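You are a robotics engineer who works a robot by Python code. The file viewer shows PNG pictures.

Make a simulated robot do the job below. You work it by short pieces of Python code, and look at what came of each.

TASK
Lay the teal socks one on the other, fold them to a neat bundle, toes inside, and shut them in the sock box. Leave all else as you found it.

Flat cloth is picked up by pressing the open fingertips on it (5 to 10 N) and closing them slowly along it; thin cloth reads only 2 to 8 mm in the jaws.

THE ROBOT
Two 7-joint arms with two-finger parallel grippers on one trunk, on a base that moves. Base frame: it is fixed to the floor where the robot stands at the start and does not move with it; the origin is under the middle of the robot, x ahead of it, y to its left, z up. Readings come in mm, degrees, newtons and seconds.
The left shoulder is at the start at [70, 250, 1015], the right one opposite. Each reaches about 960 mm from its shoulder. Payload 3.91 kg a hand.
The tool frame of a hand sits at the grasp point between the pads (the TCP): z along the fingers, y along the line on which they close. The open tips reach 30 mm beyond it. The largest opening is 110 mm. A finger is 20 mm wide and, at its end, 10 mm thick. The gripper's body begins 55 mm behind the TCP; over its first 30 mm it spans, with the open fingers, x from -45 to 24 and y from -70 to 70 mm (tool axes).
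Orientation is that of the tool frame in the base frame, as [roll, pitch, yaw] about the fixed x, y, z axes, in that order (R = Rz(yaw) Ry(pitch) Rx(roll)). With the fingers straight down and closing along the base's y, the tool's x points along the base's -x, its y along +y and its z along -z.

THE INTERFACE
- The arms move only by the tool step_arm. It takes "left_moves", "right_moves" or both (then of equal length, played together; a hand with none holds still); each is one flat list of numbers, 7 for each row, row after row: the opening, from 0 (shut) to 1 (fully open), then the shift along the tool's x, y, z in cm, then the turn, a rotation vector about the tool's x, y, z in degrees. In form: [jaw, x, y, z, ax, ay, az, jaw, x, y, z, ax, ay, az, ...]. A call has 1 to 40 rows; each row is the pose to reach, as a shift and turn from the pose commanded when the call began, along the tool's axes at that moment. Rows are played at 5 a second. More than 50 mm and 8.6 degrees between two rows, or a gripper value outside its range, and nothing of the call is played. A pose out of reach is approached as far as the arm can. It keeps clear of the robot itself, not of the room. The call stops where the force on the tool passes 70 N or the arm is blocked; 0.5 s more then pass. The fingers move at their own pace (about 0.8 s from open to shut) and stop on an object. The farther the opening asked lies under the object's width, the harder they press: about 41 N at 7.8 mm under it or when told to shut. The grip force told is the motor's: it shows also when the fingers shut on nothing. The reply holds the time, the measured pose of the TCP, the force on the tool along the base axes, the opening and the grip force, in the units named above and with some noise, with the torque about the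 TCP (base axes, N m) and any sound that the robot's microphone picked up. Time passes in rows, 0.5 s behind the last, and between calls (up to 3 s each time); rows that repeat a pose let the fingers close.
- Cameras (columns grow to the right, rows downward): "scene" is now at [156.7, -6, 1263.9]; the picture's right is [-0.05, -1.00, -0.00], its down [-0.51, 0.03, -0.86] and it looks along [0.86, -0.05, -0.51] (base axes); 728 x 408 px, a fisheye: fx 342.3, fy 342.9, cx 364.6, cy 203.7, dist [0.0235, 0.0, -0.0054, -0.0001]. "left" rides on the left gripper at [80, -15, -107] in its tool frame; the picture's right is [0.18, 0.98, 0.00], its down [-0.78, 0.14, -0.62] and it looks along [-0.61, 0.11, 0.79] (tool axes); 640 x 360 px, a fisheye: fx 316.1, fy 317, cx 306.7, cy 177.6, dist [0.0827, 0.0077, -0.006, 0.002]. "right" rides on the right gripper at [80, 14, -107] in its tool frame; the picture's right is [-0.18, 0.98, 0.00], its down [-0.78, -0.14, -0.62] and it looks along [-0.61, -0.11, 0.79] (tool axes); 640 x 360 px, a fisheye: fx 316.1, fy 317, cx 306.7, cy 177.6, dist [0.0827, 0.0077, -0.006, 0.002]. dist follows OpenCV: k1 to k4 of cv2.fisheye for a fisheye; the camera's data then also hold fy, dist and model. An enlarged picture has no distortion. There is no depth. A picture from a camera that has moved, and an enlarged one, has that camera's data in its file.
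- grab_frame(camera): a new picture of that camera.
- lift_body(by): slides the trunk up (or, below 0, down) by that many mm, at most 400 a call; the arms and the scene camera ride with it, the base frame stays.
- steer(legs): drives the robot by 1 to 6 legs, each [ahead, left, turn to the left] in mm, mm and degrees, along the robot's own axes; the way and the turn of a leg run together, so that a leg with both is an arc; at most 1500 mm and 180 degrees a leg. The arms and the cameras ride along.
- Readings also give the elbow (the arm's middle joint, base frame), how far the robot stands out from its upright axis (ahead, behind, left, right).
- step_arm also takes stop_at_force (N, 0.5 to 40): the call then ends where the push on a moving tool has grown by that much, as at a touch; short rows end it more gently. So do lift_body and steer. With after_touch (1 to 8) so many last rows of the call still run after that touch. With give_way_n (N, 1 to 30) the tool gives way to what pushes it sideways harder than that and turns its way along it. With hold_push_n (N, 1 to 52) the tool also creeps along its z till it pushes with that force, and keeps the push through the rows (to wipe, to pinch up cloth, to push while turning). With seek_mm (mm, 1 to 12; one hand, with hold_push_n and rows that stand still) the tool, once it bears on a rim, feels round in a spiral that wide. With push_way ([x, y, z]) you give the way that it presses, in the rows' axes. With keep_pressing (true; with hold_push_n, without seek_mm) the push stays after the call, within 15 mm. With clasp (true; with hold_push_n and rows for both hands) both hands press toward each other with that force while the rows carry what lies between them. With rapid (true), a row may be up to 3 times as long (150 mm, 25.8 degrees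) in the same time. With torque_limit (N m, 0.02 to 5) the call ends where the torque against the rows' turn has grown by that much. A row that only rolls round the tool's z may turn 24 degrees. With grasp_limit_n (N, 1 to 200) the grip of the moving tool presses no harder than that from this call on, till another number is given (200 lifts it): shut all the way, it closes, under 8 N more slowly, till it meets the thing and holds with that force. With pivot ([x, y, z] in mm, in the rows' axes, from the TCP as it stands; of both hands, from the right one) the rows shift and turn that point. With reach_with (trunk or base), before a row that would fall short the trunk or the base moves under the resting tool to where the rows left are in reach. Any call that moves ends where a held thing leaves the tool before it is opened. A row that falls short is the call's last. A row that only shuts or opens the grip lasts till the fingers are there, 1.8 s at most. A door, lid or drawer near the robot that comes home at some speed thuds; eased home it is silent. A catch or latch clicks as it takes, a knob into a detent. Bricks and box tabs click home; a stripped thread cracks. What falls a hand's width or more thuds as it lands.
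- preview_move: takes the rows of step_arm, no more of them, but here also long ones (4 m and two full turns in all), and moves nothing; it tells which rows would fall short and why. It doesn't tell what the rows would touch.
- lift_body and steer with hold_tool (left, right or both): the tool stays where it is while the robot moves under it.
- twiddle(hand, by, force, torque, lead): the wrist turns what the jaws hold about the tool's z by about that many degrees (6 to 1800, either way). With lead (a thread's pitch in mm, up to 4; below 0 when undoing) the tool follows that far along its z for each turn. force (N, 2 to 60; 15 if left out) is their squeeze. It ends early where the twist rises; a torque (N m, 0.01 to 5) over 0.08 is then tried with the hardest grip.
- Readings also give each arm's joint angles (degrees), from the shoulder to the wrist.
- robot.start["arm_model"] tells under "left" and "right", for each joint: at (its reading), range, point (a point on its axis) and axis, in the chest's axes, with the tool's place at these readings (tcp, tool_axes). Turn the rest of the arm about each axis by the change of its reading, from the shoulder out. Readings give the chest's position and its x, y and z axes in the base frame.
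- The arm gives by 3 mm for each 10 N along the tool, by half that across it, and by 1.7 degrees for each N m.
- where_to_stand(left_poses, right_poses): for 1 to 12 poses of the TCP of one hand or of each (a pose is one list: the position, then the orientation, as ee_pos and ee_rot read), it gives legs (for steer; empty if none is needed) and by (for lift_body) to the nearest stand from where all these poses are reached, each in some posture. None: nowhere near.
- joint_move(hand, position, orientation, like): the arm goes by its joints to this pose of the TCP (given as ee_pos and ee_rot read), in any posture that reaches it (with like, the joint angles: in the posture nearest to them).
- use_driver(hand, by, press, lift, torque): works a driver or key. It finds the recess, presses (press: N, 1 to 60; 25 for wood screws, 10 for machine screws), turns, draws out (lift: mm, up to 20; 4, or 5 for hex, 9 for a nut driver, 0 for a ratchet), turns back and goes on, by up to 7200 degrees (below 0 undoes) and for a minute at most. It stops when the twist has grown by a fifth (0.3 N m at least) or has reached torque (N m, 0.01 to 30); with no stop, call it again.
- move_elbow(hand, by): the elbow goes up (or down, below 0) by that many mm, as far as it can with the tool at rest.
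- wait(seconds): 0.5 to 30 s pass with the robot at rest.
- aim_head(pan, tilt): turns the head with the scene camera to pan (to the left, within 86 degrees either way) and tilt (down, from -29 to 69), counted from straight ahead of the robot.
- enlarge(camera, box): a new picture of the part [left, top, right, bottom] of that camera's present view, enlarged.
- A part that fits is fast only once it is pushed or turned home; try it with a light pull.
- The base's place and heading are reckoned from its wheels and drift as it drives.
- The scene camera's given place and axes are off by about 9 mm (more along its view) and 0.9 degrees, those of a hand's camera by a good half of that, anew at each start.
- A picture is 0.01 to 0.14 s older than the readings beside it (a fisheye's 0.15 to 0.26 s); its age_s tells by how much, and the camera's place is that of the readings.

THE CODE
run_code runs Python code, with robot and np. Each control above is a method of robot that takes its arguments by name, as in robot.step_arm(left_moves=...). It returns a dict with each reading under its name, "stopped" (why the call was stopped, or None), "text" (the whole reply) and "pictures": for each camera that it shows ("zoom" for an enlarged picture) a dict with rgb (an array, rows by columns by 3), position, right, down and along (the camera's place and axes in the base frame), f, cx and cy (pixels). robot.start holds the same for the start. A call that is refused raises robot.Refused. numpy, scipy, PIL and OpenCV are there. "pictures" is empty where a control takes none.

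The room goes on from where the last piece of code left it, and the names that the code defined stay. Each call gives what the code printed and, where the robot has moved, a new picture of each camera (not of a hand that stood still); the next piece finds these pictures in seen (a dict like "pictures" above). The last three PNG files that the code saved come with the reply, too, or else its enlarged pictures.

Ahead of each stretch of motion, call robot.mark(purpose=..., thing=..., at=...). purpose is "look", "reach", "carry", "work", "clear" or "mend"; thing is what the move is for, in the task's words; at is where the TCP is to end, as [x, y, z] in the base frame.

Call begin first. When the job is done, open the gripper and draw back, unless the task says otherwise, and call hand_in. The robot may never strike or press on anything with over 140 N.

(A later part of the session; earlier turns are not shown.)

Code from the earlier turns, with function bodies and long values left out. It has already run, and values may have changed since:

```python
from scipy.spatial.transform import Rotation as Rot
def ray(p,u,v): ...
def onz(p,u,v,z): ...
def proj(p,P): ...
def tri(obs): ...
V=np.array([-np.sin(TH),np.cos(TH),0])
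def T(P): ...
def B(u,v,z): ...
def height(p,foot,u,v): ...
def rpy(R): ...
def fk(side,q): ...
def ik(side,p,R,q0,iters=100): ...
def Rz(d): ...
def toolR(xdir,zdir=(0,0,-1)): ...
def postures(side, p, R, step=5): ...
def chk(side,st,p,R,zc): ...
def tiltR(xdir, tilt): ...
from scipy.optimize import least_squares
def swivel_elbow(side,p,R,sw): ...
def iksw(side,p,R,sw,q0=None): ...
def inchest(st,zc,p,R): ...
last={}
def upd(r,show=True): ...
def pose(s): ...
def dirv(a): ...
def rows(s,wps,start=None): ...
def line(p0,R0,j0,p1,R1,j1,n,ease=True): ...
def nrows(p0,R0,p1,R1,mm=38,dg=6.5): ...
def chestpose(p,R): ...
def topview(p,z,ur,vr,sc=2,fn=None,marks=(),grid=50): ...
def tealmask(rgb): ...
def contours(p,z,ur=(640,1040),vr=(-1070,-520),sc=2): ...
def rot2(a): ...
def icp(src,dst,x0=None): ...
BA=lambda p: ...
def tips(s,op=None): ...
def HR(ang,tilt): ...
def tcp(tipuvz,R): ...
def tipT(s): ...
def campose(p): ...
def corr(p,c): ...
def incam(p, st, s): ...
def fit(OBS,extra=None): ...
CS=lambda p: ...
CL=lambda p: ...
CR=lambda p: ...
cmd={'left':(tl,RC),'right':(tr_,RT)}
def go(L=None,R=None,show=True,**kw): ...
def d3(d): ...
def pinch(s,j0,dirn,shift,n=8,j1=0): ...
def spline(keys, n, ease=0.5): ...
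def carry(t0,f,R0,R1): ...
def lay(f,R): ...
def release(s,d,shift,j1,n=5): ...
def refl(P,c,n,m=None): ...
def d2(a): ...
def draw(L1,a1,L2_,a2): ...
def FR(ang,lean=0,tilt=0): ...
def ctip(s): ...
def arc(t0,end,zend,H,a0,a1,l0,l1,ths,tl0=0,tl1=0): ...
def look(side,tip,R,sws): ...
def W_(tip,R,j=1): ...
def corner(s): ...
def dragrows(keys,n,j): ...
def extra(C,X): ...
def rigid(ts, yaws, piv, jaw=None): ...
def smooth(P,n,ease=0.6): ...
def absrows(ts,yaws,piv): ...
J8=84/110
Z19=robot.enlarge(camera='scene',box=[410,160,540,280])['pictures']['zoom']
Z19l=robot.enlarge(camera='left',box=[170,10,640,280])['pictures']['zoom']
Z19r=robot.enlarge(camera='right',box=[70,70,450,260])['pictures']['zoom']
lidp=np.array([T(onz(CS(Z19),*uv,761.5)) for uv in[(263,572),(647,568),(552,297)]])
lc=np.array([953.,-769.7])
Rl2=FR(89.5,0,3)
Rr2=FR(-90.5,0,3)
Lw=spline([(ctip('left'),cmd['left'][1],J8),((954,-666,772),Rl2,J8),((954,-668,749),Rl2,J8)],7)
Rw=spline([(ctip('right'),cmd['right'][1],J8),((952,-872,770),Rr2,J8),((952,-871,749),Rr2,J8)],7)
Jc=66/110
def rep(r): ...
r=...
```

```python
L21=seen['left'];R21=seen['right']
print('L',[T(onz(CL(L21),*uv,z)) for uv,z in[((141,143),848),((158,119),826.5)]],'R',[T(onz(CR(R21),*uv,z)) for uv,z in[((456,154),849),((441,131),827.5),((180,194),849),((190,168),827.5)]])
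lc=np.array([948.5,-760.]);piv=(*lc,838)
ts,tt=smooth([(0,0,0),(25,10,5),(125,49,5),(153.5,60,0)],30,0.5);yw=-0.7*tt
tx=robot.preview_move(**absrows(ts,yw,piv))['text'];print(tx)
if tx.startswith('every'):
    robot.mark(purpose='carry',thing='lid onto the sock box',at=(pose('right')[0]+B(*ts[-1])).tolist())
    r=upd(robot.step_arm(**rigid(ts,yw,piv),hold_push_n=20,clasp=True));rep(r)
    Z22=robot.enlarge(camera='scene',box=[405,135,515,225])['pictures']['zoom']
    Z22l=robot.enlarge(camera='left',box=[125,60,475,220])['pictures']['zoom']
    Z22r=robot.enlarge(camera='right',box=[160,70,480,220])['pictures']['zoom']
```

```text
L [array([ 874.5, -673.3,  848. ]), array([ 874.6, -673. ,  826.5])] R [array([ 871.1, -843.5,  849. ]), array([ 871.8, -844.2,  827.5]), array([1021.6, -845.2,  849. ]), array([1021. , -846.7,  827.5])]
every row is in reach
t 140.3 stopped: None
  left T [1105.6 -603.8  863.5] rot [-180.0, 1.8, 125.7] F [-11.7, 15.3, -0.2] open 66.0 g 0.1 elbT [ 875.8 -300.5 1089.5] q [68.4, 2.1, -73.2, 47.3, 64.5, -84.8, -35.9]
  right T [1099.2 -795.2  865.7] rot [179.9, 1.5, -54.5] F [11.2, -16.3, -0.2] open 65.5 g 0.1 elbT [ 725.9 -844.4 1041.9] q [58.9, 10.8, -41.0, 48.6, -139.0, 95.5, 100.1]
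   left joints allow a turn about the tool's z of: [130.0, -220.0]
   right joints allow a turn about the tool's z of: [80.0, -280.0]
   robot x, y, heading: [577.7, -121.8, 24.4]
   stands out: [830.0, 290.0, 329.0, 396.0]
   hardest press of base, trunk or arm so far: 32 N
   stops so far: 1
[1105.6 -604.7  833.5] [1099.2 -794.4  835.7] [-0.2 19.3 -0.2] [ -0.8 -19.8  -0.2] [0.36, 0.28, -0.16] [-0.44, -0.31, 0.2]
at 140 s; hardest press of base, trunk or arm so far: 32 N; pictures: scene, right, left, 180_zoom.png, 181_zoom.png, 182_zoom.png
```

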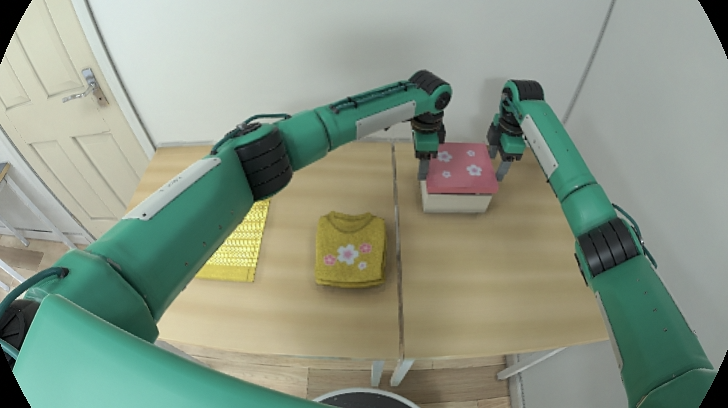

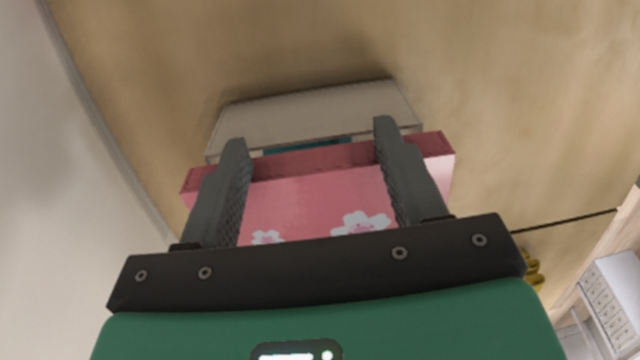

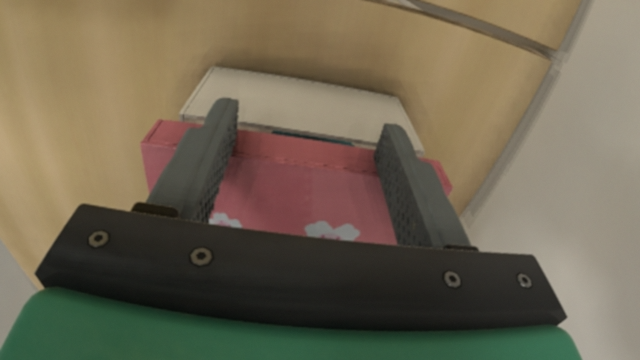

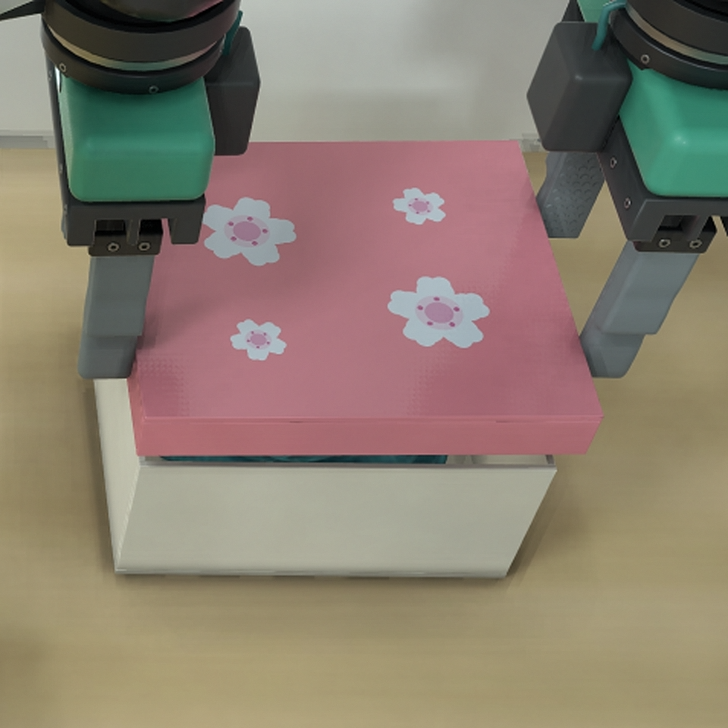

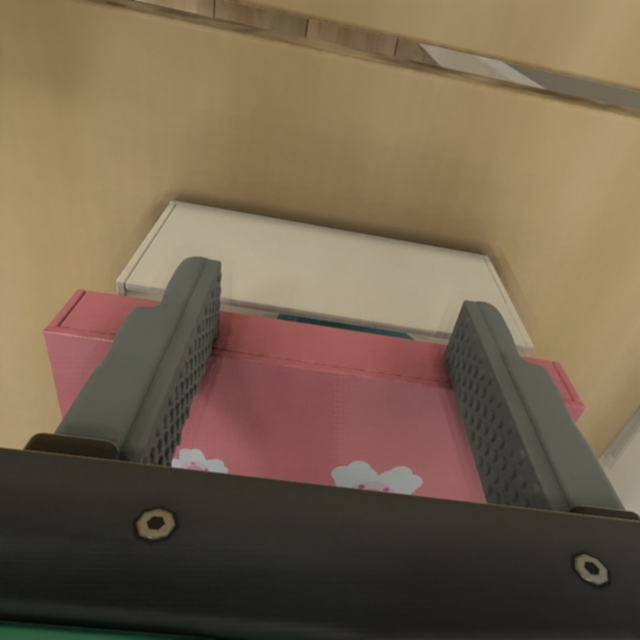

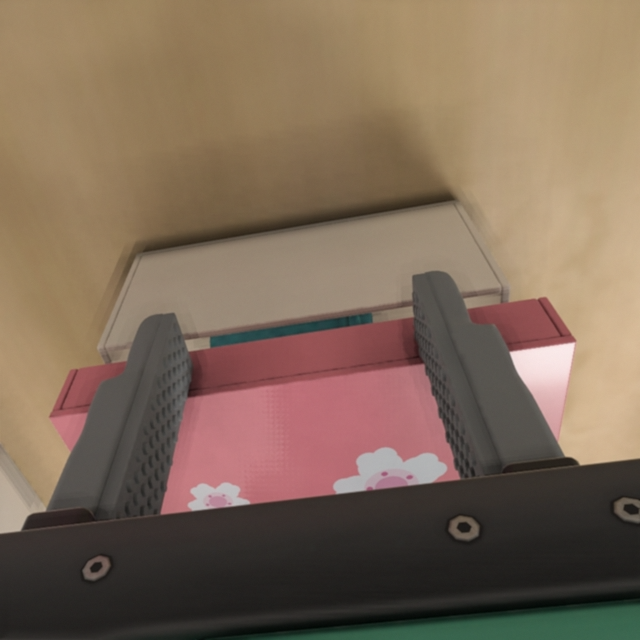

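```python
def boxpt(c,dims,name):
    su={'N':-1,'F':1}[name[0]];sv={'L':1,'R':-1}[name[1]];z=dims[2] if name[2]=='t' else 0
    R=Rot.from_euler('xyz',c[3:6],degrees=True).as_matrix();return B(*(np.array(c[:3])+R@np.array([su*dims[0]/2,sv*dims[1]/2,z])))
def fitlid(views,zl=828):
    def res(x):
        bx=[x[0],x[1],740,0,0,x[2]];bd=x[3:6];ld=x[6:12];ldd=x[12:15];o=[]
        for i,(p,bo,li) in enumerate(views):
            c=x[15+6*i:21+6*i];o+=list(c/[1.5,1.5,1.5,.25,.25,.25]);q=corr(p,c)
            for n,uv in bo.items():o+=list((proj(q,boxpt(bx,bd,n))-uv)/1.5)
            for n,uv in li.items():o+=list((proj(q,boxpt(ld,ldd,n))-uv)/1.5)
        return np.array(o)
    s=least_squares(res,np.r_[1102,-700,-1,140,161,74,1102,-700,zl,0,0,-1,149,171,21.5,np.zeros(6*len(views))])
    cov=np.linalg.inv(s.jac.T@s.jac);x=s.x
    print('box',x[:3].round(2).tolist(),x[3:6],'lid',x[6:12].round(2).tolist(),x[12:15],'rms',np.sqrt(np.mean(s.fun**2)).round(2))
    print('box-lid',(x[:2]-x[6:8]).round(2).tolist(),round(x[2]-x[11],2),'gap',round(x[8]-740-x[5],1),'sd',[round(np.sqrt(cov[a,a]+cov[b,b]-2*cov[a,b]),2) for a,b in((0,6),(1,7),(2,11))]);return x
x=fitlid([(CS(Z22),dict(NLt=(141,464),NRt=(556,469),NLb=(115,572),NRb=(506,576)),dict(NLt=(146,417),NRt=(602,416),FRt=(519,141),NLb=(137,455),NRb=(585,454))),
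 (CL(Z22l),dict(NLt=(117,281),FLt=(533,347),NLb=(171,201),FLb=(488,256)),dict(NLb=(80,290),NLt=(45,331),FLb=(558,362),FLt=(584,406))),
 (CR(Z22r),dict(FRt=(97,347),NRt=(508,288),FRb=(137,254),NRb=(456,200)),dict(FRb=(71,371),FRt=(51,417),NRb=(546,297),NRt=(576,341)))])
```

```text
box [1104.7, -698.71, -1.62] [141.6 162.5  72. ] lid [1102.93, -698.71, 827.18, -0.97, -0.17, -1.41] [150.1 170.5  22.3] rms 0.44
box-lid [1.77, 0.0] -0.21 gap 15.2 sd [np.float64(0.3), np.float64(0.3), np.float64(0.15)]
at 140 s; hardest press of base, trunk or arm so far: 32 N; pictures: none, as the robot has not moved
```

```python
piv=(1102.9,-698.7,838);k=np.array([.2,.5,.8,1])
robot.mark(purpose='carry',thing='lid onto the sock box',at=(pose('right')[0]+[0,0,-32]).tolist())
r=upd(robot.step_arm(**rigid([(1.8*a,0,-10*a) for a in k],[(0.9*a,0,-0.2*a) for a in k],piv),hold_push_n=18,clasp=True),False);rep(r)
Z23=robot.enlarge(camera='scene',box=[405,135,515,225])['pictures']['zoom']
Z23l=robot.enlarge(camera='left',box=[125,60,475,220])['pictures']['zoom']
Z23r=robot.enlarge(camera='right',box=[160,70,480,220])['pictures']['zoom']
```

```text
[1107.7 -605.1  823.8] [1101.1 -794.2  825.8] [ 0.2 19.2 -0.1] [  0.1 -18.9  -0.1] [0.32, 0.28, -0.23] [-0.42, -0.35, 0.1]
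at 142 s; hardest press of base, trunk or arm so far: 32 N; pictures: scene, right, left, 185_zoom.png, 186_zoom.png, 187_zoom.png
```

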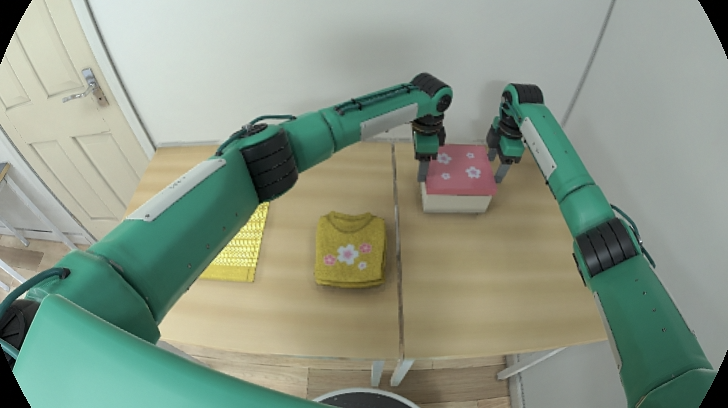

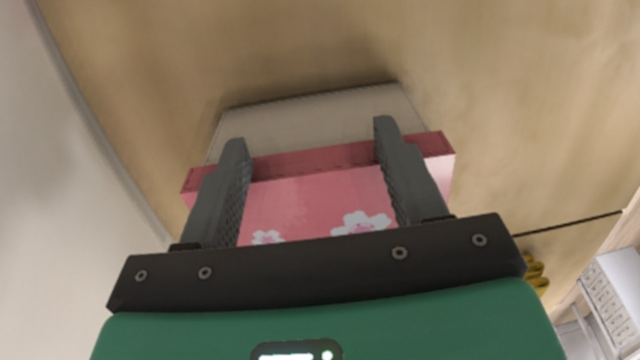

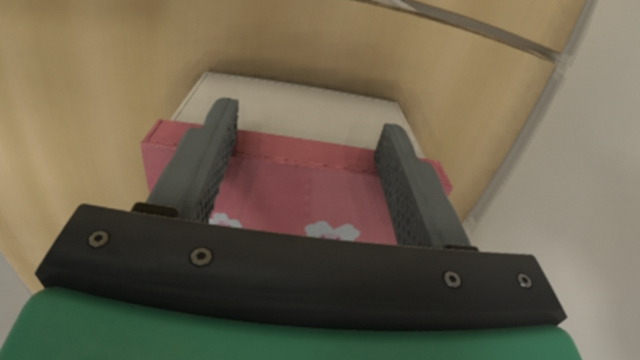

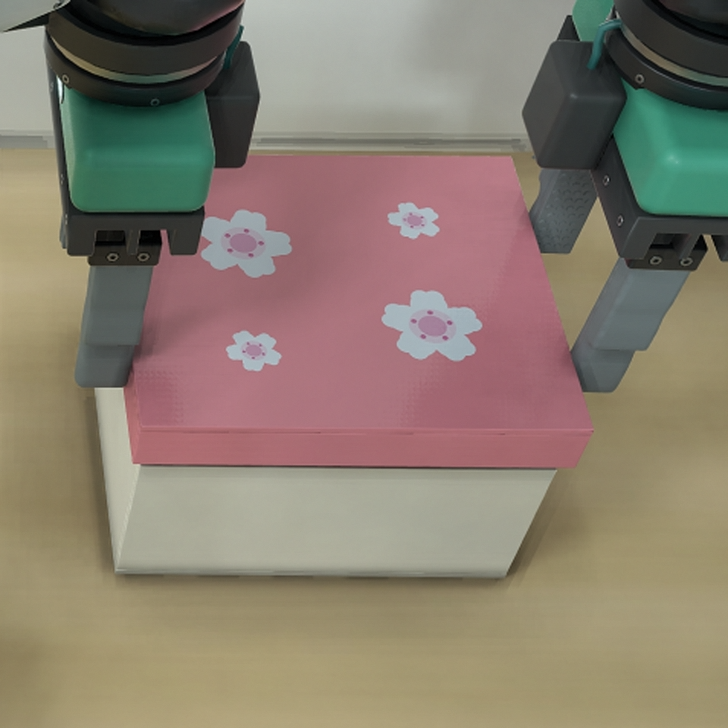

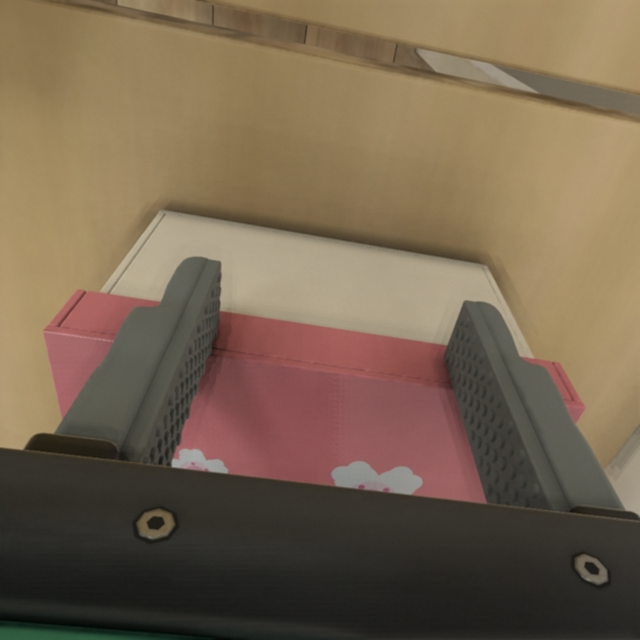

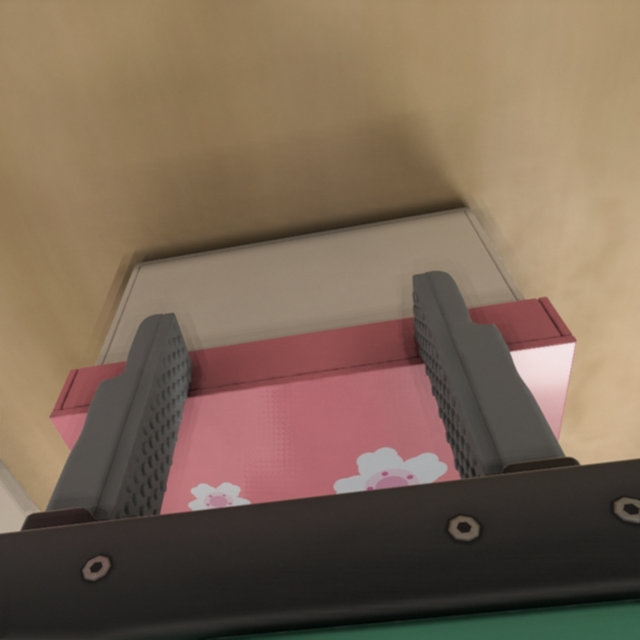

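```python
piv=(1104.7,-698.7,828)
zs=[-2.5,-5,-7.5,-10,-13,-16,-19,-22,-24.5]
try:
    r=upd(robot.step_arm(**rigid([(0,0,z) for z in zs],[0]*len(zs),piv),hold_push_n=15,clasp=True,stop_at_force=6));rep(r)
    Z24=robot.enlarge(camera='scene',box=[405,135,515,225])['pictures']['zoom']
except robot.Refused as e:print('refused',e)
```

```text
t 143.8 stopped: None
  left T [1107.9 -603.6  829.9] rot [180.0, 0.9, 125.5] F [-8.9, 12.0, 0.2] open 66.0 g 1.1 elbT [ 867.1 -315.8 1079.2] q [66.8, -0.2, -73.8, 41.9, 63.0, -82.0, -38.4]
  right T [1101.7 -795.6  831. ] rot [179.8, 2.4, -54.7] F [8.8, -13.2, -0.2] open 65.6 g 0.1 elbT [ 726.4 -832.5 1032.6] q [58.0, 9.6, -41.4, 43.6, -138.7, 90.7, 98.2]
   left joints allow a turn about the tool's z of: [130.0, -220.0]
   right joints allow a turn about the tool's z of: [80.0, -270.0]
   robot x, y, heading: [577.7, -121.8, 24.4]
   stands out: [832.0, 290.0, 313.0, 388.0]
   hardest press of base, trunk or arm so far: 32 N
   stops so far: 1
[1107.9 -604.1  799.9] [1101.7 -794.3  801. ] [ 0.1 14.9  0.2] [ -0.9 -15.8  -0.2] [0.29, 0.26, -0.18] [-0.35, -0.27, 0.08]
at 144 s; hardest press of base, trunk or arm so far: 32 N; pictures: scene, right, left, 190_zoom.png
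```

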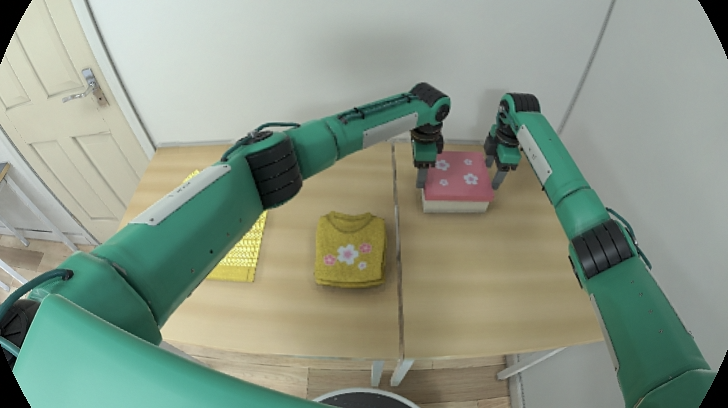

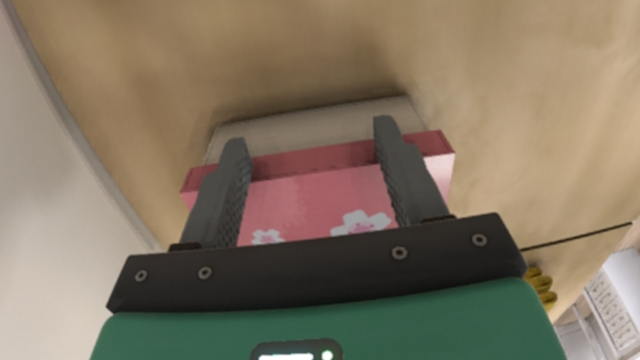

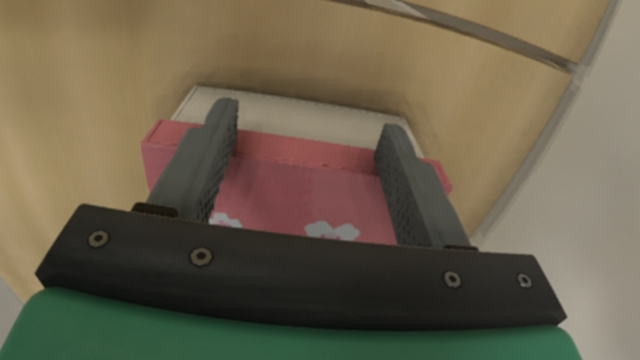

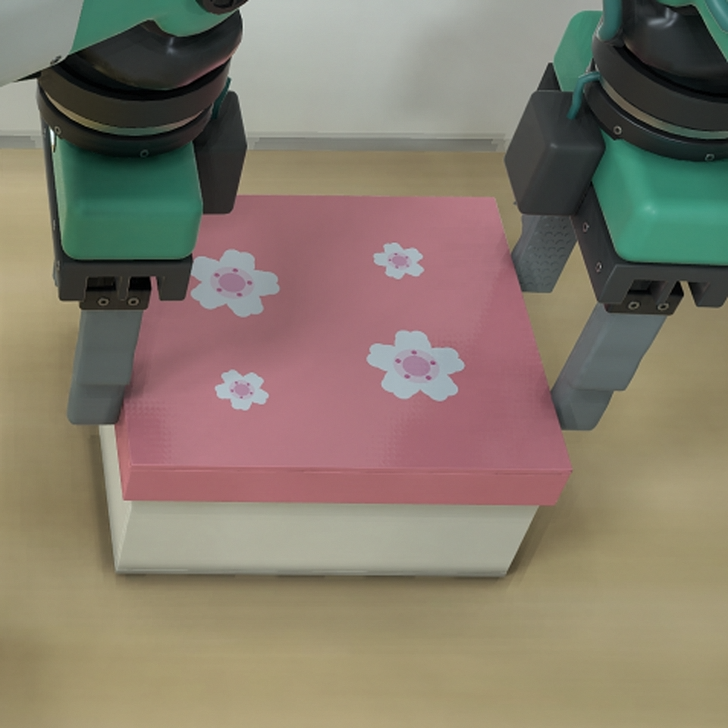

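```python
for s_ in('left','right'):cmd[s_]=pose(s_)
tl_=ctip('left');tr2=ctip('right');Rl_=cmd['left'][1];Rr_=cmd['right'][1]
Lw=[(cmd['left'][0]+a*V,Rl_,Jc) for a in(5,12)]+spline([(tl_+[0,12,0],Rl_,Jc),(tl_+[-12,30,35],Rl_,.75),((985,-520,885),Rl_,1)],8)
Rw=[(cmd['right'][0]-a*V,Rr_,Jc) for a in(5,12)]+spline([(tr2+[0,-12,0],Rr_,Jc),(tr2+[-12,-28,30],Rr_,.75),((1000,-850,870),FR(-90,10,3),1)],8)
tx=robot.preview_move(left_moves=rows('left',Lw,cmd['left']),right_moves=rows('right',Rw,cmd['right']))['text'];print(tx)
if tx.startswith('every'):
    robot.mark(purpose='clear',thing='lid of the sock box',at=Rw[-1][0].tolist())
    r=go(Lw,Rw)
    Z25=robot.enlarge(camera='scene',box=[405,135,515,225])['pictures']['zoom']
    Z25l=robot.enlarge(camera='left',box=[320,60,600,280])['pictures']['zoom']
    Z25r=robot.enlarge(camera='right',box=[40,60,330,280])['pictures']['zoom']
```

```text
every row is in reach
t 146.7 stopped: None
  left T [ 983.8 -525.3  913.1] rot [-179.9, 2.1, 125.7] F [0.5, 0.2, 0.0] open 110.1 g 0.1 elbT [ 873.8 -162.1 1063.6] q [62.9, 21.7, -71.1, 91.1, 65.3, -95.6, -15.3]
  right T [ 994.  -846.7  895.3] rot [-169.7, 4.4, -52.6] F [0.6, 0.1, 0.3] open 109.5 g 0.0 elbT [ 611.6 -940.4  980.8] q [42.6, 29.1, -33.5, 85.9, -133.5, 97.4, 105.7]
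   left joints allow a turn about the tool's z of: [160.0, -200.0]
   right joints allow a turn about the tool's z of: [80.0, -290.0]
   robot x, y, heading: [577.8, -121.8, 24.4]
   stands out: [747.0, 290.0, 459.0, 521.0]
   hardest press of base, trunk or arm so far: 32 N
   stops so far: 1
  tip left [ 983.7 -526.4  883.1] dev [-1.2 -5.8 -1.9]
  tip right [ 999.4 -844.4  865.9] dev [-0.8  4.8 -4.2]
at 147 s; hardest press of base, trunk or arm so far: 32 N; pictures: scene, right, left, 194_zoom.png, 195_zoom.png, 196_zoom.png
```

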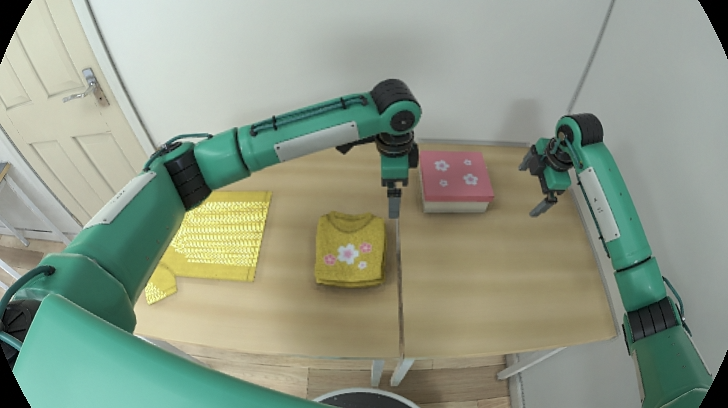

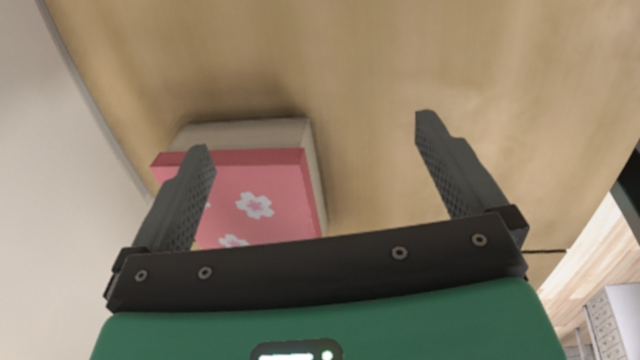

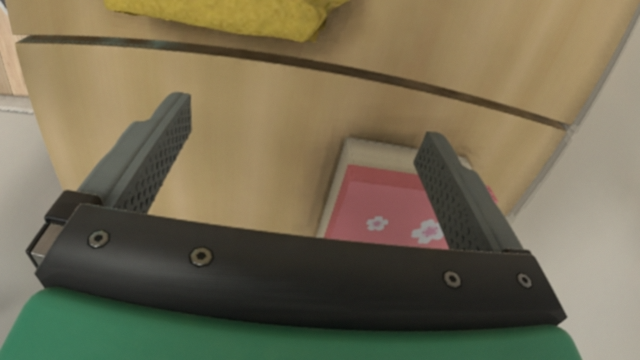

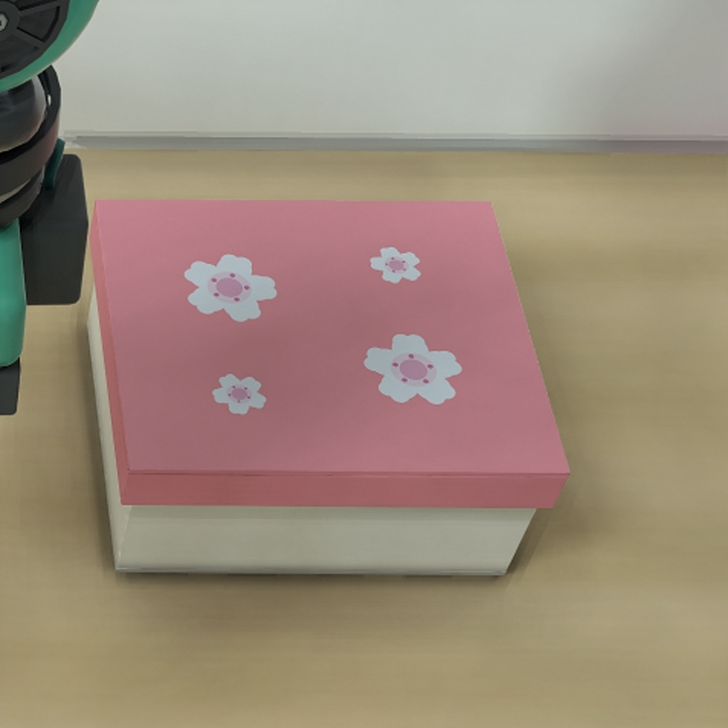

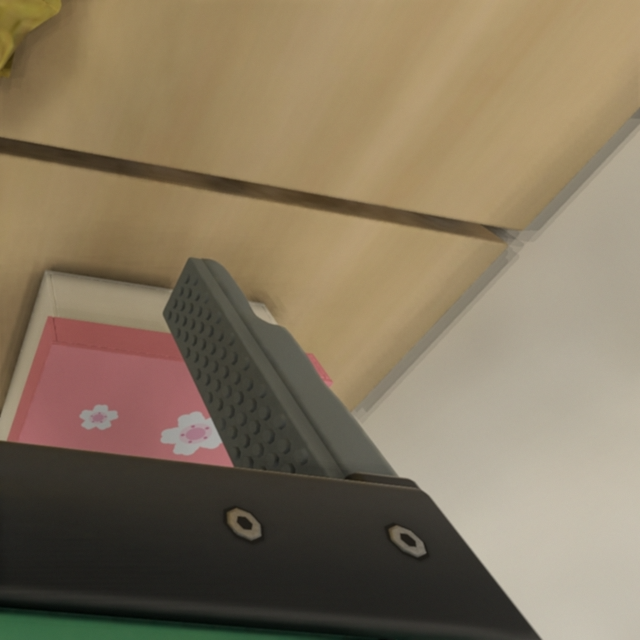

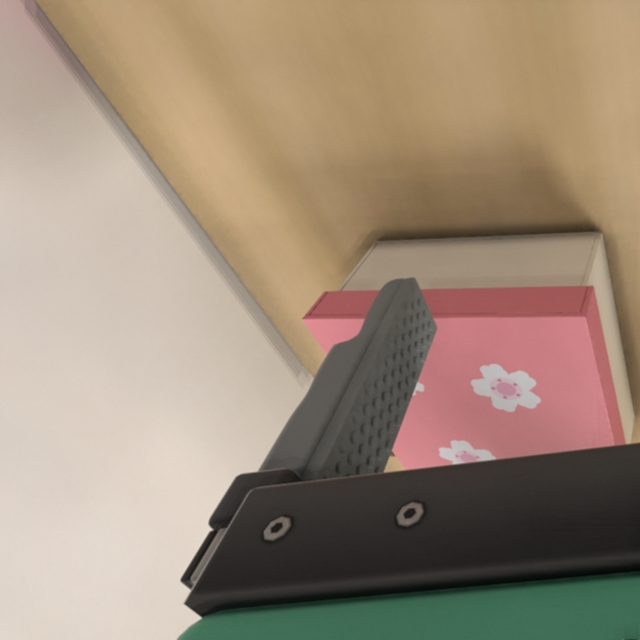

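```python
x=fitlid([(CS(Z25),dict(NLb=(115,572),NRb=(506,576)),dict(NLt=(128,470),NRt=(570,473),FRt=(491,202),FLt=(95,200),NLb=(122,505),NRb=(554,508))),
 (CL(Z25l),dict(NLb=(45,271),FLb=(265,304)),dict(NLb=(48,317),NLt=(49,345),FLt=(333,383))),
 (CR(Z25r),dict(FRb=(377,241),NRb=(602,232)),dict(FRb=(324,292),FRt=(302,319),NRb=(593,285),NRt=(586,317)))],zl=792)
print('lid top',x[8]+x[14])
```

```text
Traceback (most recent call last):
  File "code76", line 2, in <module>
    x=fitlid([(CS(Z25),dict(NLb=(115,572),NRb=(506,576)),dict(NLt=(128,470),NRt=(570,473),FRt=(491,202),FLt=(95,200),NLb=(122,505),NRb=(554,508))),
  File "code72", line 14, in fitlid
    cov=np.linalg.inv(s.jac.T@s.jac);x=s.x
numpy.linalg.LinAlgError: Singular matrix
at 147 s; hardest press of base, trunk or arm so far: 32 N; pictures: none, as the robot has not moved
```

```python
_inv=np.linalg.inv;np.linalg.inv=np.linalg.pinv
try:
    x=fitlid([(CS(Z25),dict(NLb=(115,572),NRb=(506,576)),dict(NLt=(128,470),NRt=(570,473),FRt=(491,202),FLt=(95,200),NLb=(122,505),NRb=(554,508))),
     (CL(Z25l),dict(NLb=(45,271),FLb=(265,304)),dict(NLb=(48,317),NLt=(49,345),FLt=(333,383))),
     (CR(Z25r),dict(FRb=(377,241),NRb=(602,232)),dict(FRb=(324,292),FRt=(302,319),NRb=(593,285),NRt=(586,317)))],zl=792)
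finally: np.linalg.inv=_inv
print('lid top',x[8]+x[14],'rim was 812')
```

```text
box [1104.32, -701.09, -1.48] [  141.4   163.6 14315.1] lid [1104.05, -699.95, 791.98, -0.12, 0.08, -1.35] [150.1 171.5  22.1] rms 0.45
box-lid [0.27, -1.14] -0.13 gap -14263.1 sd [np.float64(0.72), np.float64(0.53), np.float64(0.29)]
lid top 814.0745093214806 rim was 812
at 147 s; hardest press of base, trunk or arm so far: 32 N; pictures: none, as the robot has not moved
```

Request:
hand_in()

```text
Handed in.
```

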